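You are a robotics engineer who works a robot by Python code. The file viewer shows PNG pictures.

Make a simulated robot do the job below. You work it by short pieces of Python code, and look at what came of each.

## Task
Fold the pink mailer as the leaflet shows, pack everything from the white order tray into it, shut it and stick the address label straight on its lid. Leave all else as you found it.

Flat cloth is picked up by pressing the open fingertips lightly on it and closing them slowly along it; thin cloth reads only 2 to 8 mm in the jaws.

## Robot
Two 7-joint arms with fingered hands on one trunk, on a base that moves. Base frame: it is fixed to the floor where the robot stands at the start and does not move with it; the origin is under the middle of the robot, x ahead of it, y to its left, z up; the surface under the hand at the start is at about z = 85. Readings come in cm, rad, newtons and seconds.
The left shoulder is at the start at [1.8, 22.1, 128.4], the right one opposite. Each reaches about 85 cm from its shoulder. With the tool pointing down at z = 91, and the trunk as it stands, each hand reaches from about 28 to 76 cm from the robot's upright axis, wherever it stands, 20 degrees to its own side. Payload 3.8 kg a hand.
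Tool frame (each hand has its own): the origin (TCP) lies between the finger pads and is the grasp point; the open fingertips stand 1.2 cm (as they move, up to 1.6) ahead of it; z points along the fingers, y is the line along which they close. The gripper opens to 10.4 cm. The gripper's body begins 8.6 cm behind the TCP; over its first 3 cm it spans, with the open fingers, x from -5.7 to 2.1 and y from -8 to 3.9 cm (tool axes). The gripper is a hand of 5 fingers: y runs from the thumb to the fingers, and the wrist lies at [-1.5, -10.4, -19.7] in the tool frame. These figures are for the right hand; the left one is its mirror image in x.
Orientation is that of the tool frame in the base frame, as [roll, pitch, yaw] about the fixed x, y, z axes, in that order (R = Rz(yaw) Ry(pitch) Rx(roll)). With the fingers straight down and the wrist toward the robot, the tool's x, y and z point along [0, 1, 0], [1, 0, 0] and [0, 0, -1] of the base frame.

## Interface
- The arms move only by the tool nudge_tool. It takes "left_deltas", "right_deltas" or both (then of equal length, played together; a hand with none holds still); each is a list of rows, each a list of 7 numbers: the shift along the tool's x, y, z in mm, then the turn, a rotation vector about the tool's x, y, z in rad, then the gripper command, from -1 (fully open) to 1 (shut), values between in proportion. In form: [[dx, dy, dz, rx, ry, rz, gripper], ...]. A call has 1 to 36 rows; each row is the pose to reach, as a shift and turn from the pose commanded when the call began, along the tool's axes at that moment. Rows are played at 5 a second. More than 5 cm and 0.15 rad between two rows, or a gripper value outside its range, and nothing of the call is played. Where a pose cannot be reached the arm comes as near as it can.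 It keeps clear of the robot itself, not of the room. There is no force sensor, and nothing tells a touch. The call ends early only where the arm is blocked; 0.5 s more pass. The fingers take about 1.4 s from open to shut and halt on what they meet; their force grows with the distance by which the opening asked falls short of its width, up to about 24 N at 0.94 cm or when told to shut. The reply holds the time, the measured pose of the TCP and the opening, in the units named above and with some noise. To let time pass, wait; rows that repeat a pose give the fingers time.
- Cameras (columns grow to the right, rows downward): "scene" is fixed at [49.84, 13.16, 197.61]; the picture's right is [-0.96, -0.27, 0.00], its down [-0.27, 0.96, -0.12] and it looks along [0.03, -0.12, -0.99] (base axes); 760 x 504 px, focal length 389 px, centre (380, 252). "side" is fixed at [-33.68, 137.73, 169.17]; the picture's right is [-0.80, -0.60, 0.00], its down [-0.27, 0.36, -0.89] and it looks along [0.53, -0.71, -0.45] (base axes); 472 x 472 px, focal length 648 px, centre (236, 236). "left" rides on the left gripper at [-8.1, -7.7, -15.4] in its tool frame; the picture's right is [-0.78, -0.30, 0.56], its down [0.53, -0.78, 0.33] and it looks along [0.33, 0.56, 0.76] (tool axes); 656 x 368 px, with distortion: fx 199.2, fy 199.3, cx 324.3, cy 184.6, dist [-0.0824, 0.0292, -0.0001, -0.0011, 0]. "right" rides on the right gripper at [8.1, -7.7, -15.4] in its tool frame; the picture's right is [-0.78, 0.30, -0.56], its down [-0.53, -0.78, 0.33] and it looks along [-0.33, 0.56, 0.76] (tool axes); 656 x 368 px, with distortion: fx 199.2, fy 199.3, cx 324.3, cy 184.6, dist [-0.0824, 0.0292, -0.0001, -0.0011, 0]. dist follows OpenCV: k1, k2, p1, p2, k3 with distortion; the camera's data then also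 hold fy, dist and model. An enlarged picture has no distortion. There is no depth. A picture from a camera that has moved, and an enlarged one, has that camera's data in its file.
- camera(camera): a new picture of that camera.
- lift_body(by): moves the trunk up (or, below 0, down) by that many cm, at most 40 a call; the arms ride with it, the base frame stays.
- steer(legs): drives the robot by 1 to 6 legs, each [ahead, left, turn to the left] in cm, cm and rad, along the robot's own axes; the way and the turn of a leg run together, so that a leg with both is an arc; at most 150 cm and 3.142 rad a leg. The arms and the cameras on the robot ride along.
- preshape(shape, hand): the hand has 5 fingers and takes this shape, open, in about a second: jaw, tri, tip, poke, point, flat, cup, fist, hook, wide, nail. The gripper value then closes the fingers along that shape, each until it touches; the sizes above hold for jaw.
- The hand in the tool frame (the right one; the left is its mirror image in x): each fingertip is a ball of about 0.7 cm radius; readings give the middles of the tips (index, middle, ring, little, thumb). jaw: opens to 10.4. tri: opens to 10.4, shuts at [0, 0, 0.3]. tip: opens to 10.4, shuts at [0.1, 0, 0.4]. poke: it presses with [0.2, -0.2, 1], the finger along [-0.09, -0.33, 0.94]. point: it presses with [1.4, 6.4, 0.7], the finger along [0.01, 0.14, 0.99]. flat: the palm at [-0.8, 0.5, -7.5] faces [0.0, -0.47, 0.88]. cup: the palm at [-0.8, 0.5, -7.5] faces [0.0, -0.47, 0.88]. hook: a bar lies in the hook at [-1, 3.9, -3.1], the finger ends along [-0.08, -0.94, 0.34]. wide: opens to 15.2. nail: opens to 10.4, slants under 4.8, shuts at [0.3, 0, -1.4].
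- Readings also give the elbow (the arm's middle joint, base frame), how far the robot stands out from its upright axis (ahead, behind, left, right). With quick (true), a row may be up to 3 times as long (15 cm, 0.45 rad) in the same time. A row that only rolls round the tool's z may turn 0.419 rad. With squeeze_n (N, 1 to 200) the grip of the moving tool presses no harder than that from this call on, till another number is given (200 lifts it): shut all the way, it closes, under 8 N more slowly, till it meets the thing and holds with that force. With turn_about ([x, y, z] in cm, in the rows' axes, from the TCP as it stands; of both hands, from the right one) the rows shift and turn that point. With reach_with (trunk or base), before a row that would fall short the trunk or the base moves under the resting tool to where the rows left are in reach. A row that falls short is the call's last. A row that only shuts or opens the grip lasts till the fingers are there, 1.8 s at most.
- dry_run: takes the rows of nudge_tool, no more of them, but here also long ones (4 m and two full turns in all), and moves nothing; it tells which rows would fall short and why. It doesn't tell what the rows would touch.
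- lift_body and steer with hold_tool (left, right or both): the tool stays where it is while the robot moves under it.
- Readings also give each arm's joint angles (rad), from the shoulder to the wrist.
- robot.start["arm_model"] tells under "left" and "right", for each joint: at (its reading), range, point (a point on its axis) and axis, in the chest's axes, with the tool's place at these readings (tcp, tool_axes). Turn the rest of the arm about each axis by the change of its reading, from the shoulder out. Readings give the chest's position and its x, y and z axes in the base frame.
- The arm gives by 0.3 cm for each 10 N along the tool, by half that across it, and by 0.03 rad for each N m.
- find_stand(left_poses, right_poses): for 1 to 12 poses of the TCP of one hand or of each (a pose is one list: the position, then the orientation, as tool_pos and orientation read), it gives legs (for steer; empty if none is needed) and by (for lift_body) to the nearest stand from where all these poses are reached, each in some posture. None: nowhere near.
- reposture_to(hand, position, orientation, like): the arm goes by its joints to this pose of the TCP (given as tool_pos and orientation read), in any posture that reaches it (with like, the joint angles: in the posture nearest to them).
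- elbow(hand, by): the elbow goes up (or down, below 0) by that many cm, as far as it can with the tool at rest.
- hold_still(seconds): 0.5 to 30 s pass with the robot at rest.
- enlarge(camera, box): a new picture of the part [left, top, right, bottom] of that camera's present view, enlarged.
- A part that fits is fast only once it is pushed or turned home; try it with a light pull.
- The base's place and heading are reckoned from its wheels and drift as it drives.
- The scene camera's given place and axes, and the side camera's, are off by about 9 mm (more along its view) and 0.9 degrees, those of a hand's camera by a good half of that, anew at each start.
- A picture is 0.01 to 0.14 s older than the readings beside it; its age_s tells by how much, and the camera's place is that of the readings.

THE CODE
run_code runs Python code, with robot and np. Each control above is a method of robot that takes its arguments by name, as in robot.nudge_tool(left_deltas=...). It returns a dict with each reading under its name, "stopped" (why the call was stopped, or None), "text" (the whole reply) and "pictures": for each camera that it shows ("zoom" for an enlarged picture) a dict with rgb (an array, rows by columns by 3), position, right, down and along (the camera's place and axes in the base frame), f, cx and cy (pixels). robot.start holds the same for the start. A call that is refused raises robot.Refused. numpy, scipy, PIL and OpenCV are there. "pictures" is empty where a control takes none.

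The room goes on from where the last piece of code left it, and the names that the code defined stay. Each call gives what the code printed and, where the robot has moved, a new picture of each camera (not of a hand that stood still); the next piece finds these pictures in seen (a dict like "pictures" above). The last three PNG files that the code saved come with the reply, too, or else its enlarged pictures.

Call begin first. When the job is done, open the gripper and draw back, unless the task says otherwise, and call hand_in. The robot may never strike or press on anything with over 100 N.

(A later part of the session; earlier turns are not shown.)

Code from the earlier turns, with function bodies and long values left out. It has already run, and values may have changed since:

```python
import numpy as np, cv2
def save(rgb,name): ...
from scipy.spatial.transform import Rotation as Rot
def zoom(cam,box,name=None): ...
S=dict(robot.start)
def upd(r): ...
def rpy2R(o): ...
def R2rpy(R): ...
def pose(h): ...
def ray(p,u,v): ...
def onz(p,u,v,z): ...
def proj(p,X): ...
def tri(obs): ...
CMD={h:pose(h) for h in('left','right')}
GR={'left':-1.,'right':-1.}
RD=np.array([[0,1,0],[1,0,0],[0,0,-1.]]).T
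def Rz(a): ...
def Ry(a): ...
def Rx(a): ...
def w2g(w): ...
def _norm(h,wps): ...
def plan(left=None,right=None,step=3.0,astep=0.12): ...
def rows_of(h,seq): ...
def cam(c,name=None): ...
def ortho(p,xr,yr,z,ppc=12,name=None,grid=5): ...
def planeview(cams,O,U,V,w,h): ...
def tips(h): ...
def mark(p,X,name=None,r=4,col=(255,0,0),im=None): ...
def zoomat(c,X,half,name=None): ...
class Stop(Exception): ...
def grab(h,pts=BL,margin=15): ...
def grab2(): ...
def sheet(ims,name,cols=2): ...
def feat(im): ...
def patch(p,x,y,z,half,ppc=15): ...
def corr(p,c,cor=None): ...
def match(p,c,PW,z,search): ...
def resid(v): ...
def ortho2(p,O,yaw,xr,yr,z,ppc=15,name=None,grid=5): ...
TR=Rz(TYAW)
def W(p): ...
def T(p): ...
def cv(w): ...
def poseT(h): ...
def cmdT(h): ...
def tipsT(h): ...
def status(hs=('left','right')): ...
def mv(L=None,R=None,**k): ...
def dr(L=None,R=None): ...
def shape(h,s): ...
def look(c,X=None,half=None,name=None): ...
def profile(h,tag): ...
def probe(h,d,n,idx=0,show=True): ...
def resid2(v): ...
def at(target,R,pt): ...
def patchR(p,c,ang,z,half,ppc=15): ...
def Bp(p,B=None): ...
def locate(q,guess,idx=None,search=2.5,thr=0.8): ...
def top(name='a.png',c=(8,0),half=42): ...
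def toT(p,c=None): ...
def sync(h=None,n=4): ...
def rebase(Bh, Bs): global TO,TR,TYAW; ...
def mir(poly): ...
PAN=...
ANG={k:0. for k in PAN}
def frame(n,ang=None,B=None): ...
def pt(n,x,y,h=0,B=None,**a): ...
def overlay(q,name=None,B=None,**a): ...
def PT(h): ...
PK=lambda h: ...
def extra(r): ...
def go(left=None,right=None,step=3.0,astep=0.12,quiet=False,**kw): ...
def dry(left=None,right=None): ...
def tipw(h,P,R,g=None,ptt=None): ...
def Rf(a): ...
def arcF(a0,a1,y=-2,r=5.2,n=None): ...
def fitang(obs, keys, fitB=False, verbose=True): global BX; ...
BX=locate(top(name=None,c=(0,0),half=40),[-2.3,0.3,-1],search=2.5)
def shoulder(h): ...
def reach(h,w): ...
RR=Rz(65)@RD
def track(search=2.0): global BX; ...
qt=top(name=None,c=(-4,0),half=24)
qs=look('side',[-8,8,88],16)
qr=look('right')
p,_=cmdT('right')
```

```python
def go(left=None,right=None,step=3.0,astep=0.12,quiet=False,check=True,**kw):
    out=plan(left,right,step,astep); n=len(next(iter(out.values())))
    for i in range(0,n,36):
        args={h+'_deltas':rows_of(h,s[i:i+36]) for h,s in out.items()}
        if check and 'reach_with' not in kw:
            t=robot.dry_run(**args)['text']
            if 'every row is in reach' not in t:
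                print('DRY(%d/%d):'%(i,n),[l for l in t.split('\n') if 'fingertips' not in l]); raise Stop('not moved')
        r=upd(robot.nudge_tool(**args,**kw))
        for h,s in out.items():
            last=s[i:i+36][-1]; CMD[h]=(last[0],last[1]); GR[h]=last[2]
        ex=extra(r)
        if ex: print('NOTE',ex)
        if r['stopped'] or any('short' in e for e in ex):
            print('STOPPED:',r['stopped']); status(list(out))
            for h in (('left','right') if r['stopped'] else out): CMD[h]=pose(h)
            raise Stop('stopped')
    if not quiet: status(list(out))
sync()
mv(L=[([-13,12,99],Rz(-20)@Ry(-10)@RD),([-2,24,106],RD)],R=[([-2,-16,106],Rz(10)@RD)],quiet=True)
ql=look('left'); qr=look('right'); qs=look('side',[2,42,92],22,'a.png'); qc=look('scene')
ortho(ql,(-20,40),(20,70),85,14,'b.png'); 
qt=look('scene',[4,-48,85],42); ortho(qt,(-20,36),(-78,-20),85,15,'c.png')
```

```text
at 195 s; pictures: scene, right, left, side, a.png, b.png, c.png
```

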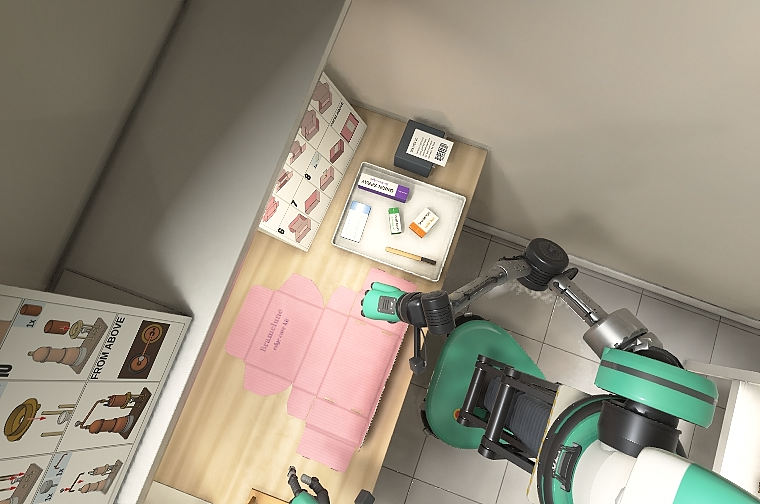

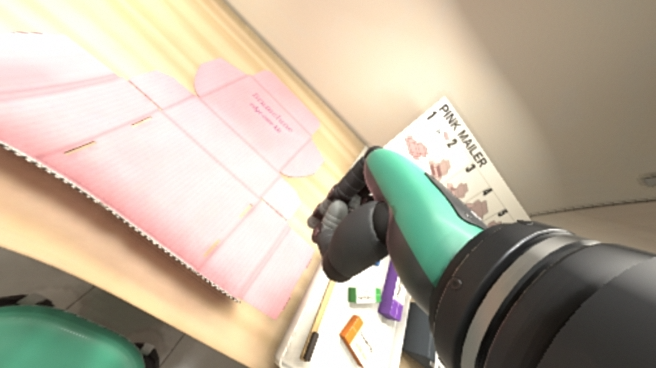

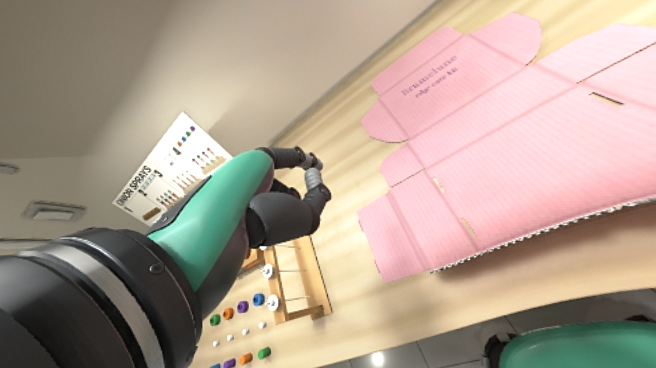

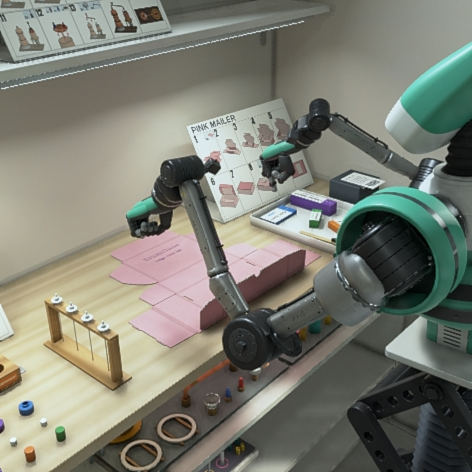

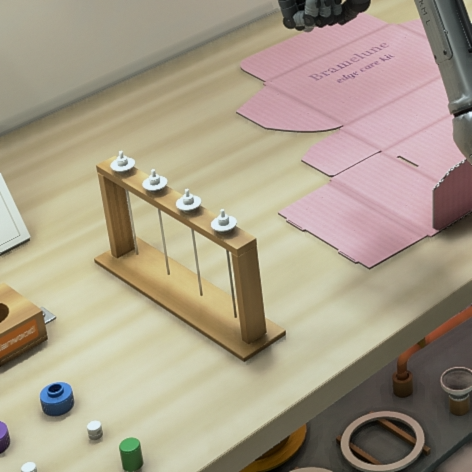

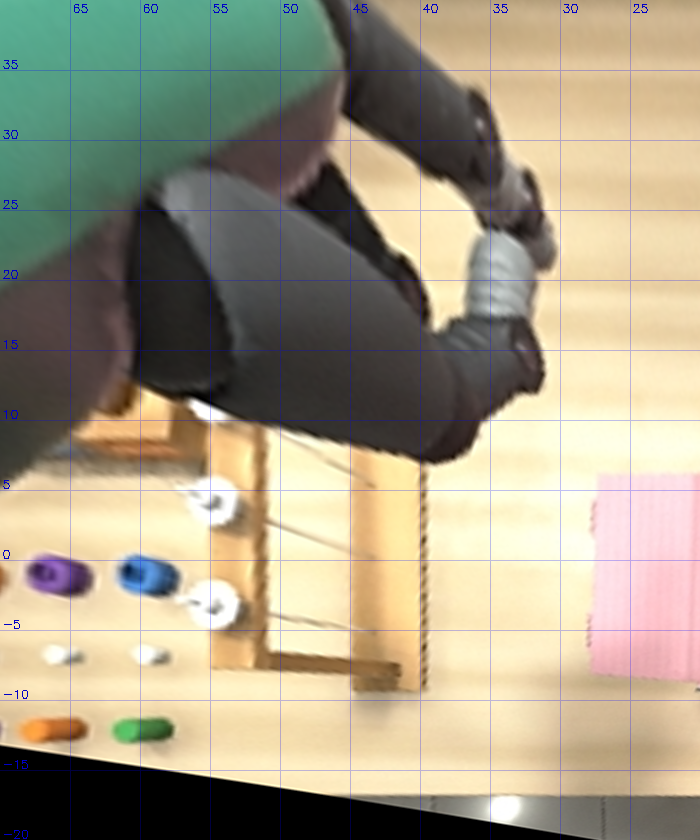

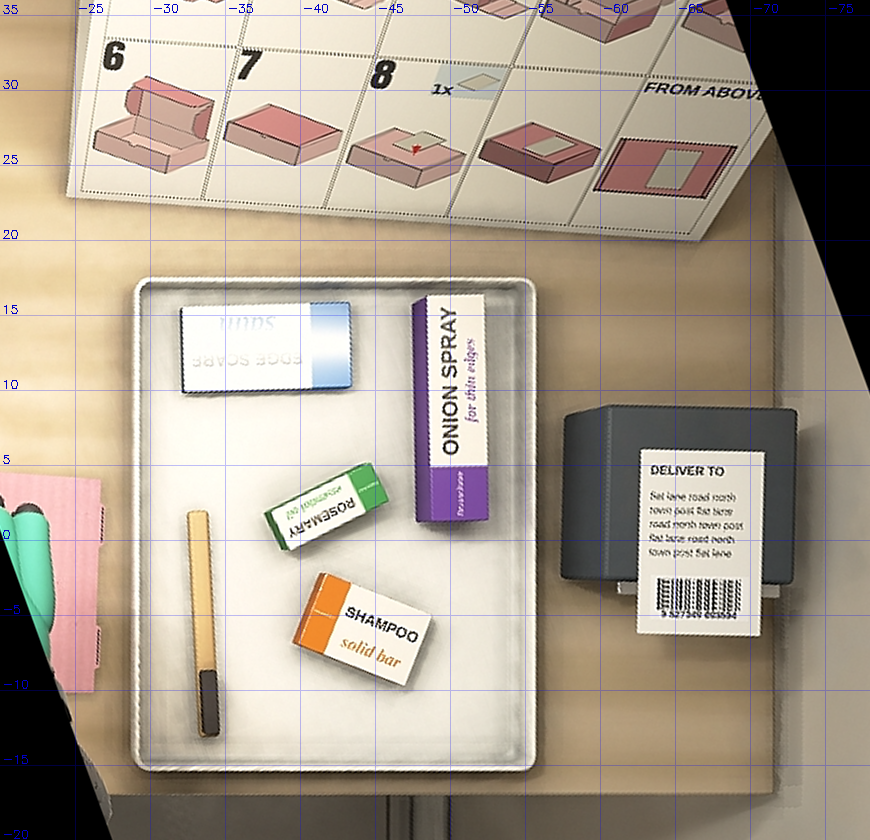

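```python
def chain(pts,r0,r1=None,n=3):
    r1=r0 if r1 is None else r1; out=[]
    for a,b in zip(pts[:-1],pts[1:]):
        for t in np.linspace(0,1,n,endpoint=False): out.append([*(np.array(a)*(1-t)+np.array(b)*t),r0*(1-t)+r1*t])
    return out
MCP=[(0.6,2.7,-7.9),(-1.1,3.0,-7.7),(-2.8,2.7,-7.9),(-4.5,2.0,-8.3)]
def handmodel(h,s,w=10.4):
    sp=[]
    for x in(-4.2,-2.5,-0.8,0.7):
        for t in np.linspace(0,1,6): sp.append([x*(1-0.25*t)-1.5*0.25*t,1.8-7.3*t,-8.4-3.5*t,1.3])
    sp+=[[-1.5,-6.5,-13.5,2.8],[-1.5,-8,-16,3.6],[-1.5,-10.4,-19.7,4.6],[8.1,-7.7,-15.4,1.9],[5,-8.5,-16,1.0]]
    f=w/10.4; L=lambda a,b:tuple(np.array(a)*f+np.array(b)*(1-f))
    jaw=[[L((0.6,4.2,-3.4),(0.6,1.5,-3.3)),L((0.6,5.1,-1.0),(0.6,1.1,-0.9)),L((0.6,5.9,0.3),(0.6,0.7,0.4))],
         [L((-1.1,6.1,-4),(-1.1,2.9,-3)),L((-1.1,6.2,-1.2),(-1.1,1.9,-0.7)),L((-1.1,5.9,0.4),(-1.1,0.7,0.4))],
         [L((-2.8,4.6,-3.6),(-2.8,1.8,-3.4)),L((-2.8,5.4,-1.3),(-2.8,1.3,-1.2)),L((-2.8,6,0),(-2.7,0.8,0))],
         [L((-4.4,4.3,-5),(-4.4,1.6,-4.6)),L((-4.3,5.1,-3.2),(-4.3,1.3,-2.7)),L((-4.3,5.7,-1.9),(-4.2,1,-1.2))]]
    th=[L((0,-4.5,-4.9),(0,-3.3,-4.9)),L((0,-5.7,-1.7),(0,-2.2,-1.6)),L((0,-6,0.2),(0,-0.8,0.3))]
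    def curl(i,y): return [(MCP[i][0],y,-3.1-0.45*(i-1)),(MCP[i][0]*0.9,y-2.6,-3.0-0.55*(i-1)),(MCP[i][0]*0.85,-0.6,-4.8-0.7*(i-1))]
    if s=='jaw': F=jaw
    elif s=='tip': F=[jaw[0]]+[curl(i,2.8) for i in(1,2,3)]
    elif s=='tri': F=jaw[:2]+[curl(i,2.4) for i in(2,3)]
    elif s=='poke': F=[[(0.4,1.6,-3.3),(0.3,0.7,-0.9),(0.22,0,0.3)]]+[curl(i,3.0) for i in(1,2,3)]; th=[(0.5,-4.6,-5),(0.7,-2.1,-2.6),(0.6,-0.26,-4.07)]
    elif s=='point': F=[[(1.1,4.9,-3.9),(1.25,5.8,-1.5),(1.36,6.4,-0.05)]]+[curl(i,1.8) for i in(1,2,3)]; th=[(1.5,-2.2,-5.2),(1.8,1,-3.2),(1.85,3.2,-2.67)]
    elif s=='flat':
        tp=[(1.17,9.6,-2.5),(-1.07,10.6,-2.0),(-3.24,9.6,-2.2),(-5.45,7.4,-3.45)]
        F=[[tuple(np.array(m)+(np.array(t)-m)*k) for k in(0.5,0.8,1)] for m,t in zip(MCP,tp)]; th=[(2.8,0.5,-6.8),(3.6,3.8,-5.3),(4.15,5.6,-4.7)]
    elif s=='hook':
        F=[[(0.8,6.2,-4.6),(0.85,5.5,-2.1),(0.85,3.67,-1.53)],[(-1.1,6.6,-4.3),(-1.1,6,-1.6),(-1.06,4.04,-0.84)],[(-2.8,6,-4.6),(-2.8,5.2,-2),(-2.8,3.37,-1.44)],[(-4.6,4.8,-5.2),(-4.7,4.2,-3.3),(-4.7,2.6,-2.8)]]; th=[(3,0.5,-6.8),(4,3.5,-5.3),(4.7,5,-4.3)]
    elif s=='wide':
        F=[[(m[0],m[1]+3.9,m[2]+2.8),(m[0],m[1]+5.2,m[2]+4.9-(1.2 if i==3 else 0)),(m[0],8.3,-1.4-(2 if i==3 else 0))] for i,m in enumerate(MCP)]; th=[(0.3,-4.9,-5),(0.5,-7,-2.4),(0.58,-8.4,-1.2)]
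    tips_=[]
    for m,fg in zip(MCP,F): sp+=chain([m,fg[0]],0.9,0.8,4)+chain(fg,0.78,n=2); tips_.append([*fg[-1],0.72])
    sp+=chain([(0.3,-3.2,-9.3),th[0]],1.35,1.1,4)+chain(th,0.85,n=3); tips_.append([*th[-1],0.74])
    sp=np.array(sp+tips_,float)
    if h=='left': sp[:,0]*=-1
    return sp   # last five rows: the tips
def place(sp,p,R): return np.c_[sp[:,:3]@R.T+p,sp[:,3]]
def dpanel(P,n,ang,B=None):
    R,t=frame(n,ang,B); Q=(P[:,:3]-t)@R; poly=np.array(PAN[n][3],float)
    a=poly; b=np.roll(poly,-1,0); e=b-a; d=Q[:,None,:2]-a[None]
    tt=np.clip((d*e).sum(2)/(e*e).sum(1),0,1); dist=np.linalg.norm(d-tt[...,None]*e,axis=2).min(1)
    cond=((a[None,:,1]>Q[:,None,1])!=(b[None,:,1]>Q[:,None,1]))&(Q[:,None,0]<e[None,:,0]*(Q[:,None,1]-a[None,:,1])/(e[None,:,1]+1e-12)+a[None,:,0])
    dist[cond.sum(1)%2==1]=0
    return np.hypot(dist,Q[:,2])-0.13-P[:,3]
OB={'table':([-16.95,-70,81],[45,200,85]),'rack':([-10,39.3,85],[18,45.5,102.5]),'tray':([-15.3,-55,85],[17.5,-28.5,88.5]),'leaf1':([20,-66,85],[42,-24,92]),'leaf2':([24,-66,92],[42,-24,100]),'leaf3':([28,-66,100],[42,-24,114]),'shelf':([16,-70,138],[45,200,146]),'wall':([-200,-90,0],[60,-70,300]),'bwall':([42,-90,0],[60,200,300]),'disp':([-4,-69,85],[9,-57,93])}
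def dbox(P,lo,hi):
    d=np.maximum(np.array(lo)-P[:,:3],P[:,:3]-np.array(hi)); return np.linalg.norm(np.maximum(d,0),axis=1)+np.minimum(d.max(1),0)-P[:,3]
def clear(P,ang=None,B=None,other=None,skip=()):
    ang={**ANG,**(ang or {})}; o={}
    for n in PAN:
        if n not in skip: o[n]=dpanel(P,n,ang,B)
    for n,(lo,hi) in OB.items():
        if n not in skip: o[n]=dbox(P,lo,hi)
    if other is not None: o['hand']=(np.linalg.norm(P[:,None,:3]-other[None,:,:3],axis=2)-P[:,None,3]-other[None,:,3]).min(1)
    return o
def rep(o,thr=1.0):
    return {n:(round(float(d.min()),2),int(d.argmin())-len(d)) for n,d in o.items() if d.min()<thr}
AM=robot.start['arm_model']
def fk(h,q):
    m=AM[h]; R=np.eye(3); t=np.zeros(3); pts=[]; axs=[]
    for i in range(7):
        o=np.array(m['point'][i]); a=np.array(m['axis'][i]); a=a/np.linalg.norm(a)
        pts.append(R@o+t); axs.append(R@a)
        Rj=Rot.from_rotvec(a*(q[i]-m['at'][i])).as_matrix(); t=R@(o-Rj@o)+t; R=R@Rj
    C=TR.T@np.array(S['chest axes']).T; c=T(S['chest position'])
    return C@(R@np.array(m['tcp'])+t)+c, C@R@np.array(m['tool_axes']).T, np.array(pts)@C.T+c, np.array(axs)@C.T
def ik(h,p,R,q0=None,it=60):
    q=np.array(S[h+'_joint angles'] if q0 is None else q0,float); rg=np.array(AM[h]['range'])
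    for _ in range(it):
        pp,RR_,pts,axs=fk(h,q); e=np.r_[(p-pp)/30,Rot.from_matrix(R@RR_.T).as_rotvec()]
        if np.linalg.norm(e)<2e-3: break
        J=np.r_[np.cross(axs,pp-pts).T/30,axs.T]
        wgt=np.clip(np.minimum(q-rg[:,0],rg[:,1]-q)/0.4,0.05,1)
        dq=wgt*(J.T@np.linalg.solve((J*wgt)@J.T+0.003*np.eye(6),e)); dq*=min(1,0.3/abs(dq).max())
        q=np.clip(q+dq,rg[:,0]+0.02,rg[:,1]-0.02)
    return q,float(np.linalg.norm(e))
def armspheres(h,q):
    pts=fk(h,q)[2]; return np.array(chain([pts[3],pts[5]],4.5,3.2,8)+[[*pts[3],6.5]])
for h in('left','right'):
    p,R,pts,_=fk(h,S[h+'_joint angles']); print(p-poseT(h)[0],pts[3]-T(S[h+'_elbow']))
def drawhand(q,P,im=None):
    im=np.asarray(q['rgb']).astype(np.uint8).copy() if im is None else im
    for s_,(u,v_) in zip(P,proj(q,P[:,:3])):
        d=(s_[:3]-q['position'])@q['along']
        if d>3 and abs(u)<2000 and abs(v_)<2000: cv2.circle(im,(int(u),int(v_)),max(1,int(s_[3]*q['f']/d)),(255,255,0),1)
    return im
q=look('side',poseT('left')[0]+[-3,0,7],16); a=drawhand(q,place(handmodel('left','point'),*poseT('left')))
q=look('side',poseT('right')[0]+[-3,0,7],16); b=drawhand(q,place(handmodel('right','poke'),*poseT('right'))); sheet([a,b],'a.png')
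```

```text
[0.01 0.09 0.09] [0.05 0.19 0.36]
[-0.01 -0.01  0.05] [ 0.2  -0.06 -0.15]
at 195 s; pictures: a.png
```

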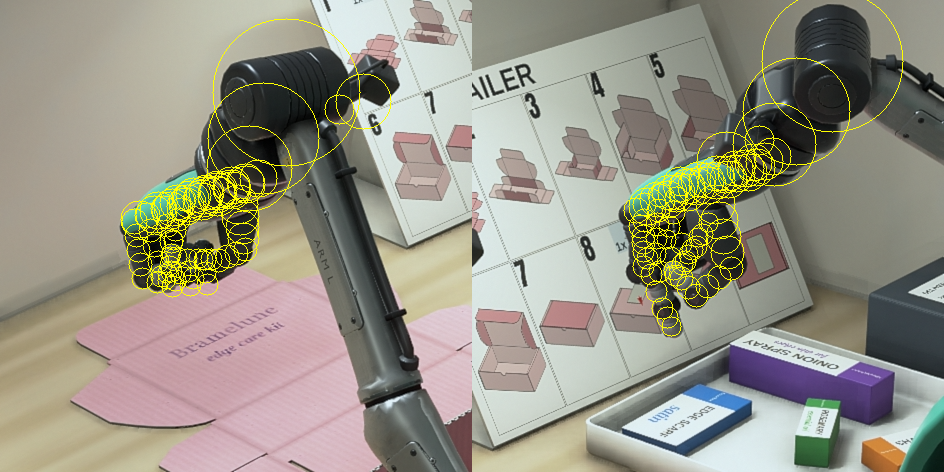

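```python
import time,itertools
_hm=handmodel
def handmodel(h,s,w=10.4):
    sp=_hm(h,s,w); sp[27]=[8.6*(1 if h=='right' else -1),-8.5,-16.5,2.2]; return sp
PAN['root']=None; del PAN['root']
TILT=0.
def frame(n,ang=None,B=None):
    ang=ANG if ang is None else ang; B=BX if B is None else B
    par,o,ax,_=PAN[n]
    if par is None:
        Rh=Ry(ang['base']); o=np.array([7.7,0,0]); Rp=Rz(B[2])
        return Rp@Rh,np.array([B[0],B[1],85.12])+Rp@(o-Rh@o)
    Rp,tp=frame(par,ang,B); Rh=Rot.from_rotvec(np.radians(ang[n])*np.array(ax,float)).as_matrix(); o=np.array([*o,0.])
    return Rp@Rh, tp+Rp@(o-Rh@o)
B0=np.array([-12,2,0.]); res=[]
for h,sg in(('left',1),('right',-1)):
  for s,tp in(('point',PT(h)),('poke',PK(h))):
    sp=handmodel(h,s)
    for yaw_,ph,roll,rad in itertools.product((70,85,100,115),(10,25,40,55),(0,15,30,45),(5,6)):
        R=Ry(roll)@Rz(-sg*yaw_)@Ry(-ph)@RD
        p=at(Bp([7.7+rad,sg*10.3,86.0],B0),R,tp); P=place(sp,p,R); P2=np.delete(P,-5,0)
        o=clear(P2,{},B0); c0=min(d.min() for d in o.values())
        if c0<0.1: continue
        th=0
        for a in(60,75,90,100,110,115,120,125,130,135,140):
            o={n:dpanel(P,n,{**ANG,'base':a,'B':a},B0) for n in('base','F','FL','FR','SL','SR','IL','IR')}
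            if min(d.min() for d in o.values())<0.2: break
            th=a
        res.append((th,h,s,yaw_,ph,roll,rad,round(c0,2),float(reach(h,(p,R))[0])))
res.sort(key=lambda r:(-r[0],r[-1]))
for r in res[:14]: print(r)
print(); 
for r in [r for r in res if r[-1]<64][:14]: print(r)
```

```text
(130, 'left', 'poke', 115, 40, 15, 6, np.float64(0.5), 74.0)
(125, 'left', 'point', 115, 10, 15, 5, np.float64(0.26), 72.9)
(125, 'left', 'poke', 115, 40, 15, 5, np.float64(0.41), 73.1)
(125, 'right', 'point', 115, 10, 15, 5, np.float64(0.26), 73.3)
(125, 'left', 'point', 115, 10, 15, 6, np.float64(0.18), 73.8)
(125, 'right', 'point', 115, 10, 15, 6, np.float64(0.18), 74.2)
(125, 'left', 'poke', 115, 10, 45, 5, np.float64(0.24), 77.1)
(125, 'left', 'poke', 115, 10, 45, 6, np.float64(0.24), 78.1)
(120, 'left', 'poke', 70, 25, 45, 6, np.float64(0.27), 66.0)
(120, 'right', 'poke', 70, 25, 45, 6, np.float64(0.27), 66.3)
(120, 'left', 'poke', 115, 40, 0, 6, np.float64(0.65), 71.1)
(120, 'right', 'poke', 115, 40, 0, 6, np.float64(0.65), 71.4)
(120, 'left', 'poke', 115, 25, 30, 5, np.float64(0.6), 74.5)
(120, 'right', 'poke', 115, 25, 30, 5, np.float64(0.14), 75.0)

(110, 'left', 'point', 70, 10, 30, 6, np.float64(0.53), 63.5)
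(110, 'right', 'point', 70, 10, 30, 6, np.float64(0.53), 63.6)
(100, 'left', 'point', 70, 10, 30, 5, np.float64(0.53), 62.5)
(100, 'right', 'point', 70, 10, 30, 5, np.float64(0.53), 62.6)
(90, 'left', 'poke', 85, 10, 15, 5, np.float64(0.6), 62.1)
(90, 'right', 'poke', 85, 10, 15, 5, np.float64(0.6), 62.6)
(90, 'left', 'poke', 70, 10, 30, 5, np.float64(0.51), 63.2)
(90, 'right', 'poke', 70, 10, 30, 5, np.float64(0.51), 63.8)
(75, 'left', 'point', 70, 10, 15, 5, np.float64(0.56), 58.2)
(75, 'right', 'point', 70, 10, 15, 5, np.float64(0.56), 58.3)
(75, 'left', 'point', 70, 10, 15, 6, np.float64(0.56), 59.2)
(75, 'right', 'point', 70, 10, 15, 6, np.float64(0.56), 59.3)
(75, 'left', 'poke', 100, 10, 0, 5, np.float64(0.62), 60.8)
(75, 'left', 'poke', 70, 25, 30, 5, np.float64(0.58), 61.3)
at 195 s; pictures: none, as the robot has not moved
```

```python
shape('left','tip'); shape('right','tip')
RL=Rz(-10)@Ry(-18)@RD; RR=Rz(10)@Ry(-18)@RD
TT=np.array([0,-5.55,0.35])
def both(PL,PR,g=None,**k): mv(L=[tipw('left',a,RL,g,TT) for a in PL],R=[tipw('right',a,RR,g,TT) for a in PR],**k)
for h,R,sg in(('left',RL,1),('right',RR,-1)):
    w=tipw(h,[-3.8,1.5+sg*22.5,85.7],R,None,TT); print(reach(h,w),rep(clear(place(handmodel(h,'tip',9.4),w[0],R),B=[-12,1.5,0])))
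both([Bp([9,22.5,97]),Bp([9,22.5,87])],[Bp([9,-22.5,97]),Bp([9,-22.5,87])],-0.8,quiet=True)
both([Bp([9,22.5,85.7])],[Bp([9,-22.5,85.7])]); print(tipsT('left')[4],tipsT('right')[4])
both([[4,23.2,85.7],[-4.1,24.0,85.7]],[[4,-21.8,85.7],[-4.1,-21.0,85.7]],step=0.8)
both([[-3,24.0,86],[-3,24,99]],[[-3,-21.0,86],[-3,-21,99]],quiet=True)
BX=locate(top(c=(-4,0)),[-12,1,0],search=2.5)
```

```text
[43.5] {'IL': (0.3, -1), 'table': (0.11, -1)}
[43.8] {'IR': (0.3, -1), 'table': (0.11, -1)}
left T [12.66 21.8  87.69] err [-0.12  0.01 -0.06] aerr 0.004 w 9.44 elb [-36.  28.  99.] q [ 0.65  0.21 -0.13  1.25  0.37 -0.86 -0.14]
right T [ 11.08 -21.43  87.68] err [-0.13 -0.04 -0.07] aerr 0.009 w 9.21 elb [-36. -36. 103.] q [ 0.8   0.54 -0.69  1.3   0.53 -0.73  0.33]
[ 7.64 22.74 85.8 ] [  5.95 -22.17  85.76]
left T [ 0.73 23.15 87.75] err [-0.26  0.05  0.  ] aerr 0.004 w 9.43 elb [-46.  30.  94.] q [ 0.24  0.29 -0.02  1.81  0.37 -1.   -0.07]
right T [  0.87 -20.15  87.72] err [-0.12 -0.05 -0.03] aerr 0.009 w 9.2 elb [-43. -41. 101.] q [ 0.5   0.73 -0.62  1.79  0.37 -0.85  0.58]
located [-12.31   0.96  -0.09] n 16 med 0.011
at 205 s; pictures: scene, right, left, side, a.png
```

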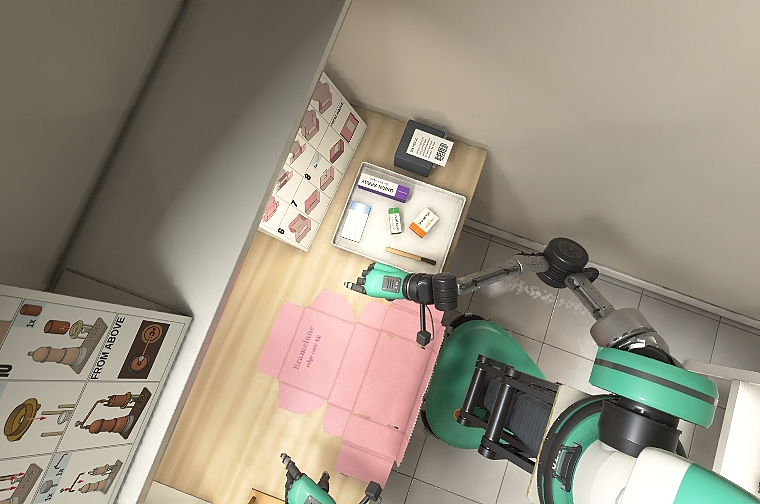

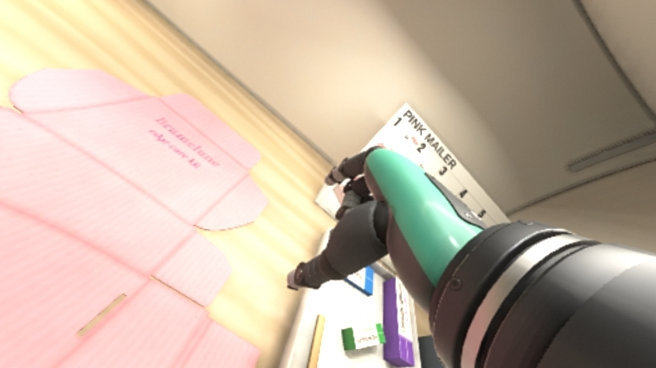

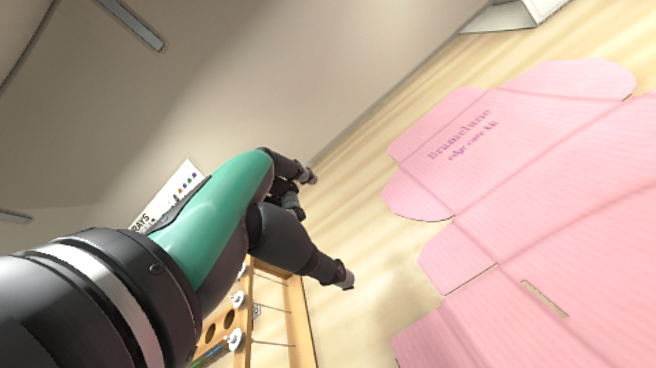

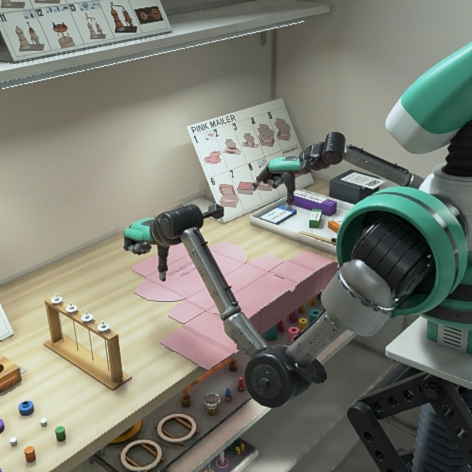

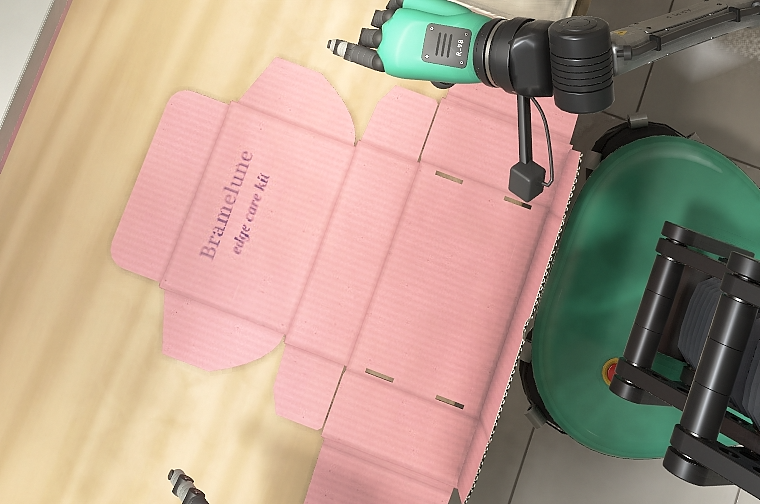

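```python
r=upd(robot.steer(legs=[[4,0,0]])); print(r['stopped'],extra(r)); 
shape('left','point'); shape('right','point'); sync()
Bh=locate([look('right',[-4,0,85],30),look('left',[-4,0,85],30)],BX,search=1.5); print(BX)
RHo=Ry(25)@Rz(70)@Ry(-10)@RD
hold=tipw('right',Bp([7.7+5.3,-10.0,86.0]),RHo); print(reach('right',hold))
PH=place(handmodel('right','point'),hold[0],RHo)
qh,e=ik('right',W(hold[0])*0+hold[0],RHo); print(qh,e); PHA=np.r_[armspheres('right',qh),PH]
def Rb(a): return Rz(-45)@Ry(-np.interp(a,[0,30,60,90,140],[62,55,45,35,15]))@RD
def arcB(a0,a1,y=-8,r=13.8,n=None):
    n=n or max(2,int(abs(a1-a0)/6)+1)
    return [tipw('left',pt('base',7.7-r,y,-0.85,base=a,B=None),Rb(a)) for a in np.linspace(a0,a1,n)]
spL=handmodel('left','point')
for a in(0,5,10,20,40,60,80,100,110,120):
    w=arcB(a,a)[0]; A_={'base':a,'B':a}
    print(a,reach('left',w),'L',rep(clear(place(spL,w[0],w[1]),A_,other=PH),0.6),'R',rep(clear(PHA,A_,skip=('B','table')),0.8))
```

```text
None []
located [-12.35   0.98   0.07] n 16 med 0.062
[-12.31   0.96  -0.09]
[57.6]
[ 0.96  0.48 -0.77  0.97  1.61 -1.45 -0.87] 9.911572452727914e-05
0 [46.] L {'base': (-0.24, -42), 'F': (-0.24, -42), 'table': (0.52, -19)} R {}
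5 [44.4] L {'base': (-0.14, -42), 'F': (-0.14, -42), 'table': (0.57, -19)} R {}
10 [42.8] L {'base': (-0.04, -42), 'F': (-0.04, -42), 'table': (0.52, -19)} R {}
20 [39.9] L {'base': (0.06, -40), 'F': (0.17, -42)} R {}
40 [34.8] L {'base': (0.06, -5), 'F': (0.37, -22)} R {}
60 [32.1] L {'base': (0.04, -5), 'F': (0.37, -21)} R {}
80 [32.5] L {'base': (0.02, -5), 'F': (0.4, -20)} R {}
100 [35.6] L {'base': (-0.01, -5), 'F': (0.41, -19)} R {}
110 [37.8] L {'base': (-0.02, -5), 'F': (0.49, -19)} R {'SR': (0.59, -12), 'TR': (0.59, -12), 'IR': (-0.75, -51)}
120 [40.2] L {'base': (-0.03, -5)} R {'SR': (-0.72, -12), 'TR': (-0.73, -13), 'IR': (-2.3, -51)}
at 212 s; pictures: scene, right, left, side, 392_zoom.png, 394_zoom.png
```

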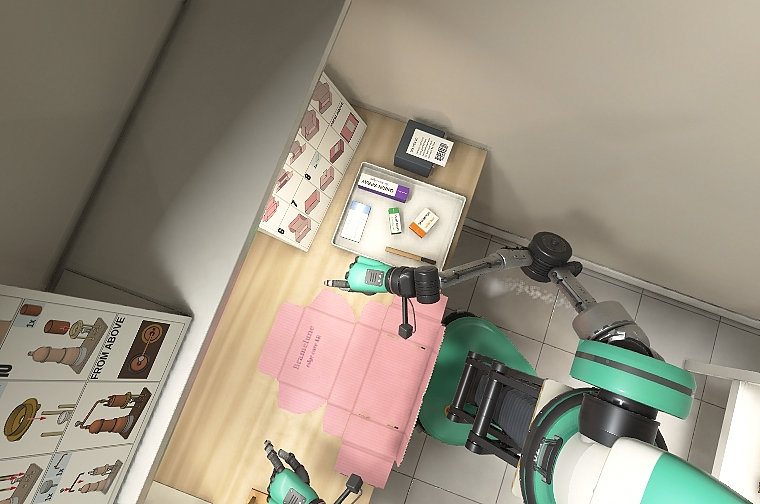

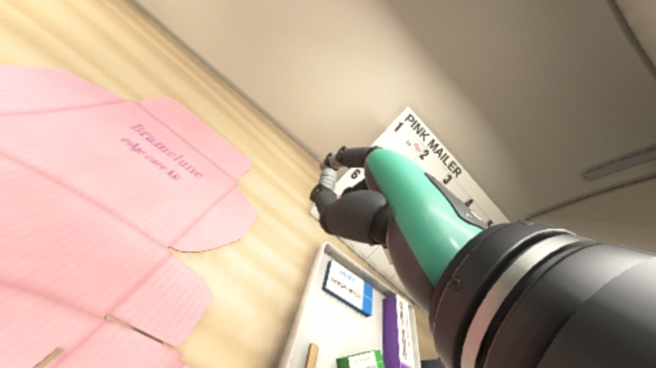

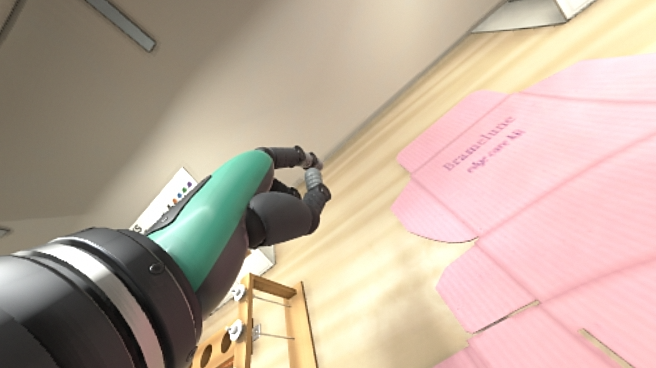

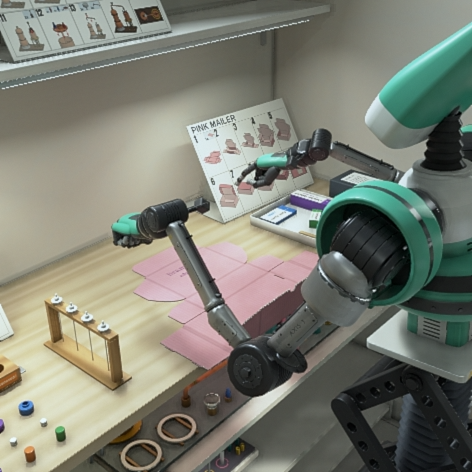

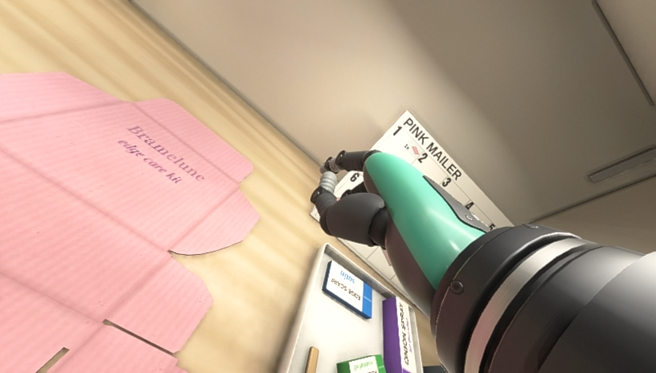

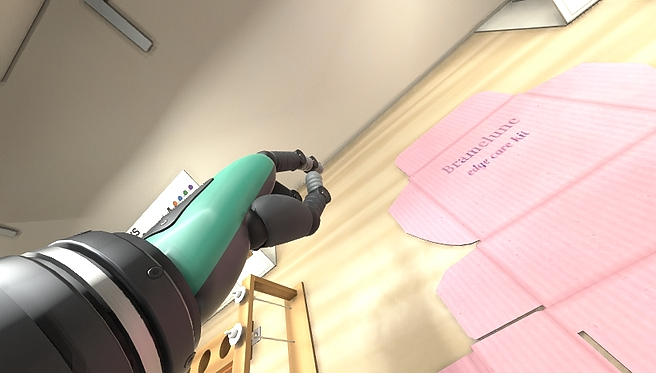

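```python
res=[]; sp=handmodel('right','point')
for yaw_,ph,roll in itertools.product((70,80,90,100),(0,5,10,15,20,25),(10,15,20,25,30)):
    R=Ry(roll)@Rz(yaw_)@Ry(-ph)@RD; w=tipw('right',Bp([7.7+5.4,-10.3,86.0]),R); P=place(sp,w[0],R)
    c0=min(d.min() for d in clear(np.delete(P,-5,0)).values()); rc=reach('right',w)[0]
    if c0<0.3 or rc>61.3: continue
    c=min(dpanel(P,n,{**ANG,'base':120,'B':120}).min() for n in('base','F','FR','SR','IR'))
    res.append((round(c,2),yaw_,ph,roll,round(c0,2),rc))
print(sorted(res)[::-1][:6])
def chk(h,wps,s=None,w=None,ang=None,thr=0.8,other=True,skip=(),arm=True):
    s=s or S[h+'_shape']; sp=handmodel(h,s,S[h+'_grip_width'] if w is None else w)
    oh='left' if h=='right' else 'right'
    O=np.r_[place(handmodel(oh,S[oh+'_shape'],S[oh+'_grip_width']),*cmdT(oh)),armspheres(oh,S[oh+'_joint angles'])] if other is True else other
    seq=plan(**{h:cv(wps)},step=2,astep=0.1)[h]; worst={}; rc=[]; q=None
    for k,(p,R,g) in enumerate(seq):
        p=T(p); R=TR.T@R; P=place(sp,p,R); rc.append(reach(h,(p,R))[0])
        if arm: q,e=ik(h,p,R,q); P=np.r_[armspheres(h,q),P]
        for n,(d,i) in rep(clear(P,ang,other=O,skip=skip),thr).items():
            if n not in worst or d<worst[n][0]: worst[n]=(d,i,k)
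    print(h,len(seq),'steps; reach',min(rc),max(rc),worst); return worst
pathL=[tipw('left',[-4,22,104],Rz(-40)@Ry(-25)@RD),tipw('left',[-22.5,26,100],Rz(-55)@Ry(-40)@RD),tipw('left',[-23.5,24,83.4],Rz(-50)@Ry(-58)@RD),tipw('left',[-23,-5,83.6],Rb(0)),tipw('left',[-18.6,-7,83.8],Rb(0))]
chk('left',pathL); dr(L=pathL)
```

```text
[(np.float64(0.02), 90, 5, 10, np.float64(0.57), np.float64(60.0)), (np.float64(-0.09), 80, 0, 20, np.float64(0.59), np.float64(60.2)), (np.float64(-0.11), 70, 0, 30, np.float64(0.57), np.float64(60.7)), (np.float64(-0.24), 80, 10, 25, np.float64(0.51), np.float64(61.2)), (np.float64(-0.34), 80, 5, 20, np.float64(0.56), np.float64(60.0)), (np.float64(-0.41), 80, 15, 25, np.float64(0.34), np.float64(61.0))]
left 44 steps; reach 33.2 49.1 {'base': (0.26, -42, 43), 'F': (0.26, -42, 43), 'table': (0.7, -19, 43)}
13 rows: ["left hand would fall short: row 12, 13 (row 12: the arm would meet the robot's body; short by 5.9 cm and 0.017 rad; the last pose is in reach with the trunk moved by -5.0 cm; with reach_with the robot looks for a place from which the rows are in reach)"]
at 212 s; pictures: scene, side
```

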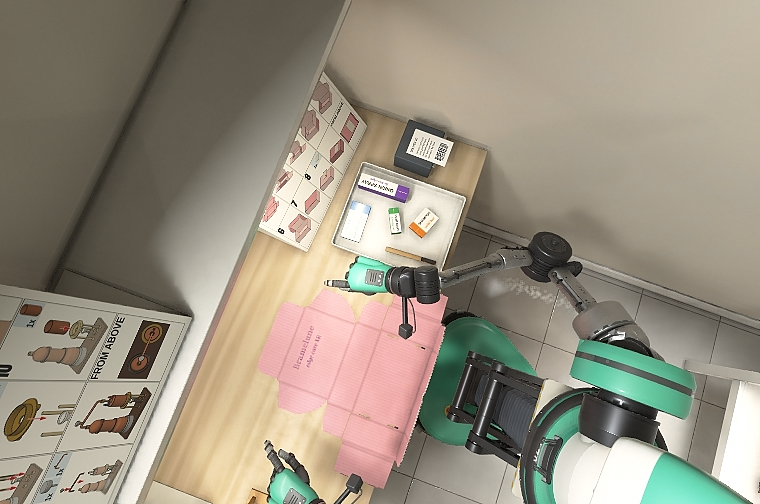

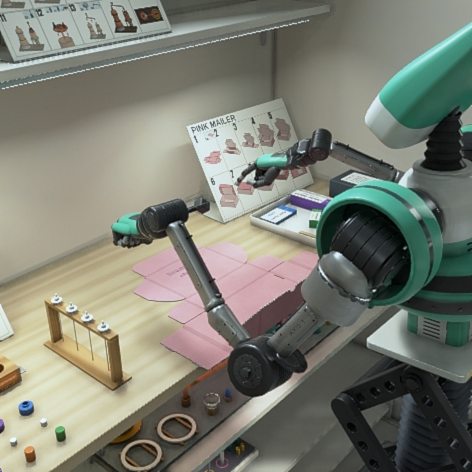

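```python
for yw,y in((-55,-5),(-65,-5),(-55,-1),(-45,2)):
    def Rb(a): return Rz(np.interp(a,[0,90],[yw,-45]))@Ry(-np.interp(a,[0,30,60,90,140],[62,55,45,35,15]))@RD
    pathL=[tipw('left',[-4,22,104],Rz(-40)@Ry(-25)@RD),tipw('left',[-22.5,26,100],Rz(-55)@Ry(-40)@RD),tipw('left',[-22.5,24,83.4],Rz(yw)@Ry(-58)@RD),tipw('left',[-22,y+3,83.6],Rb(0)),tipw('left',[-18.6,y+1,83.8],Rb(0))]
    print(yw,y); dr(L=pathL+arcB(0,120,y=y,n=9)); chk('left',pathL[-1:],arm=False) if 0 else None
    w=pathL[-1]; print(rep(clear(place(spL,w[0],w[1]))))
```

```text
-55 -5
22 rows: ['every row is in reach']
{'base': (-0.03, -31), 'F': (-0.03, -31), 'table': (-0.71, -19)}
-65 -5
22 rows: ['every row is in reach']
{'base': (-0.21, -39), 'F': (-0.21, -39), 'table': (-1.72, -20)}
-55 -1
21 rows: ['every row is in reach']
{'base': (-0.03, -31), 'F': (-0.03, -31), 'table': (-0.71, -19)}
-45 2
21 rows: ['every row is in reach']
{'base': (0.27, -42), 'F': (0.27, -42), 'FL': (0.87, -76), 'SL': (0.59, -76), 'table': (0.7, -19)}
at 212 s; pictures: scene, side
```

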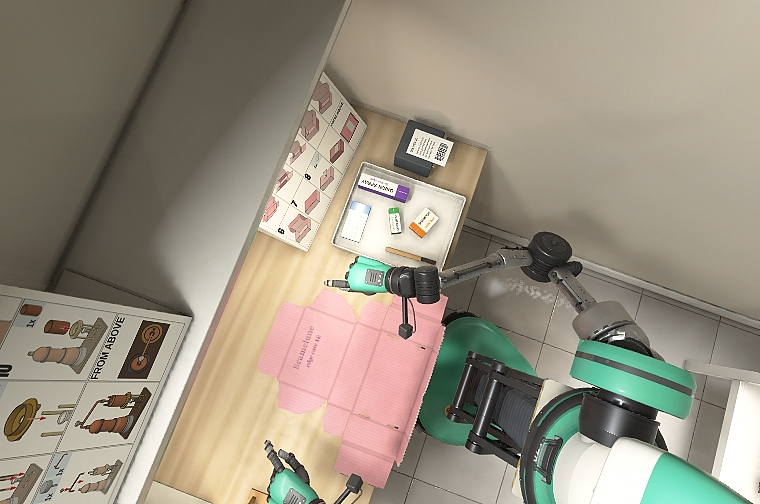

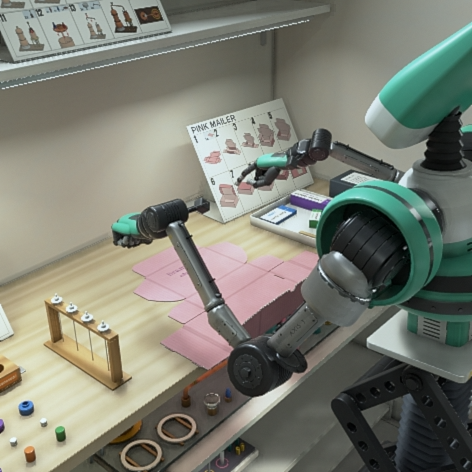

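```python
def Rb(a): return Rz(-45)@Ry(-np.interp(a,[0,30,60,90,140],[62,55,45,35,15]))@RD
for y in(-5,-4,-3,-2,-1,0):
    pathL=[tipw('left',[-4,22,104],Rz(-40)@Ry(-25)@RD),tipw('left',[-22.5,26,100],Rz(-55)@Ry(-40)@RD),tipw('left',[-23.5,24,83.2],Rz(-48)@Ry(-58)@RD),tipw('left',[-21.5,y+4,83.3],Rb(0)),tipw('left',[-18.8,y+1,83.6],Rb(0))]
    r=dr(L=pathL+arcB(2,120,y=y,n=9))
    if 'every row' in r['text']: break
YP=y; print(YP); chk('left',pathL)
RHo=Ry(18)@Rz(83)@Ry(-4)@RD
hw=lambda z: tipw('right',Bp([7.7+5.4,-10.0,z]),RHo)
chk('right',[hw(96),hw(86.5)]); 
mv(R=[hw(96),hw(86.6)]); mv(R=hw(85.35),step=0.7); print(tipsT('right')[0],S['right_fingertips'][0])
mv(L=pathL); track()
```

```text
22 rows: ["left hand would fall short: row 12, 13, 14 (row 12: the arm would meet the robot's body; short by 1.9 cm and 0.0 rad; another posture of the arm reaches the last pose; with reach_with the robot looks for a place from which the rows are in reach)"]
22 rows: ["left hand would fall short: row 12, 13 (row 12: the arm would meet the robot's body; short by 0.9 cm and 0.0 rad; another posture of the arm reaches the last pose; with reach_with the robot looks for a place from which the rows are in reach)"]
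21 rows: ["left hand would fall short: row 12 (row 12: the arm would meet the robot's body; short by 2.5 cm and 0.0 rad; another posture of the arm reaches the last pose; with reach_with the robot looks for a place from which the rows are in reach)"]
21 rows: ['every row is in reach']
-2
left 41 steps; reach 33.2 48.9 {'base': (0.53, -42, 40), 'F': (0.53, -42, 40)}
right 19 steps; reach 42.0 60.2 {'B': (0.46, -5, 18), 'table': (0.71, -5, 18)}
right T [  1.19 -15.54  85.85] err [ 0.05  0.07 -0.03] aerr 0.004 w 0.0 elb [-26. -30. 108.] q [ 1.08  0.34 -0.73  0.72  1.5  -1.59 -1.19]
right T [  1.13 -15.77  84.96] err [-0.   -0.15  0.33] aerr 0.021 w 0.0 elb [-25. -30. 107.] q [ 1.08  0.32 -0.72  0.67  1.5  -1.58 -1.23]
[ 0.69 -9.14 85.81] [1.47, 6.53, -0.09]
left T [-20.1    2.15  77.84] err [-0.19  0.12  0.  ] aerr 0.003 w 0.02 elb [-63.  24.  95.] q [-0.48  0.06 -0.13  1.69  2.25 -0.85 -2.37]
located [-12.32   0.98  -0.14] n 16 med 0.006
at 223 s; pictures: scene, right, left, side, 414_zoom.png
```

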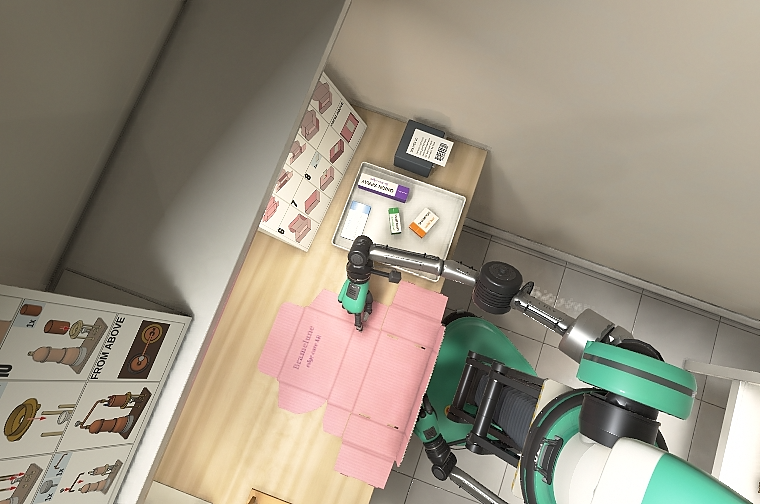

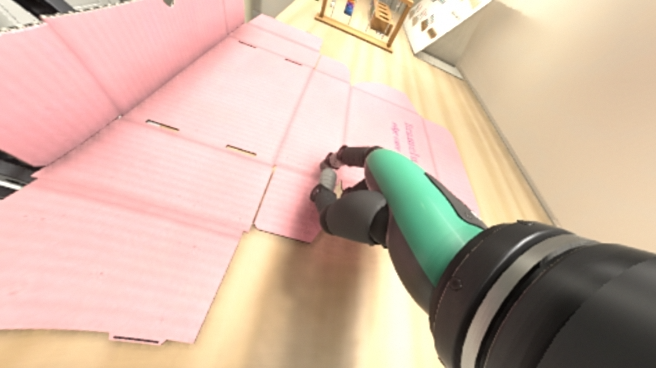

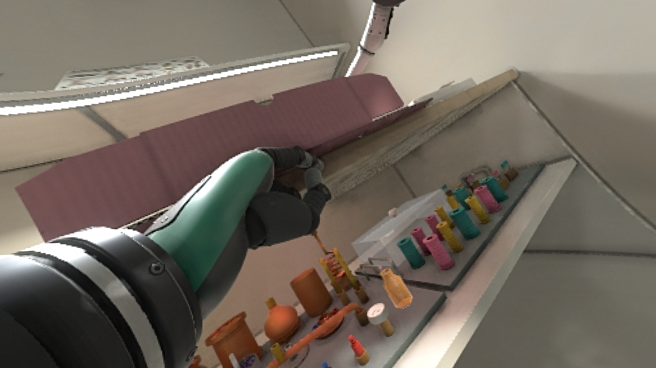

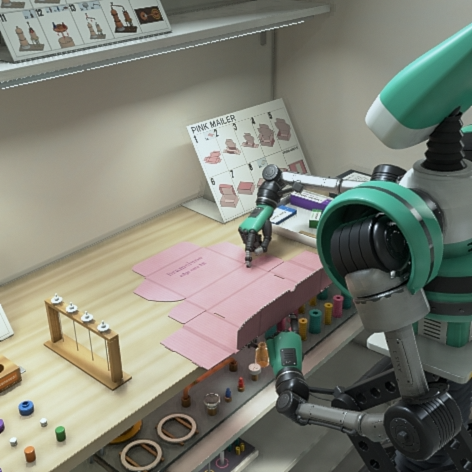

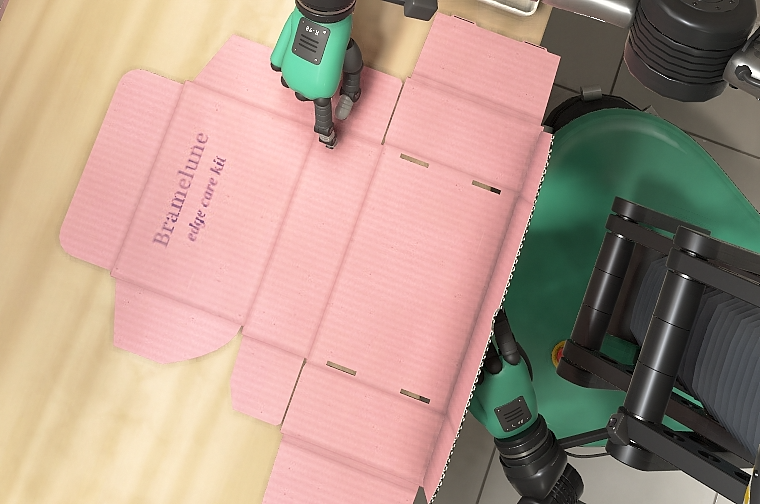

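```python
mv(L=arcB(2,20,y=YP,r=14.0)+arcB(26,50,y=YP-1,r=13.6),step=1.5)
ANG['base']=ANG['B']=50
LIDF=[9,10,11,12,13,14,19,20,5,6]
def trackL(search=2.0):
    global BX
    BX=locate(top(name=None,c=(BX[0]+14,0),half=40),BX,idx=LIDF,search=search)
trackL(); overlay(top(name=None,c=(0,0),half=40),'a.png'); overlay(look('side',[-4,0,90],30),'b.png')
```

```text
left T [-16.1    1.88  90.21] err [-0.07 -0.04  0.12] aerr 0.003 w 9.61 elb [-52.  43. 100.] q [-0.15  0.86 -0.62  2.25  2.09  0.11 -1.58]
located [-12.11   1.29  -1.2 ] n 8 med 0.009
at 226 s; pictures: scene, left, side, a.png, b.png
```

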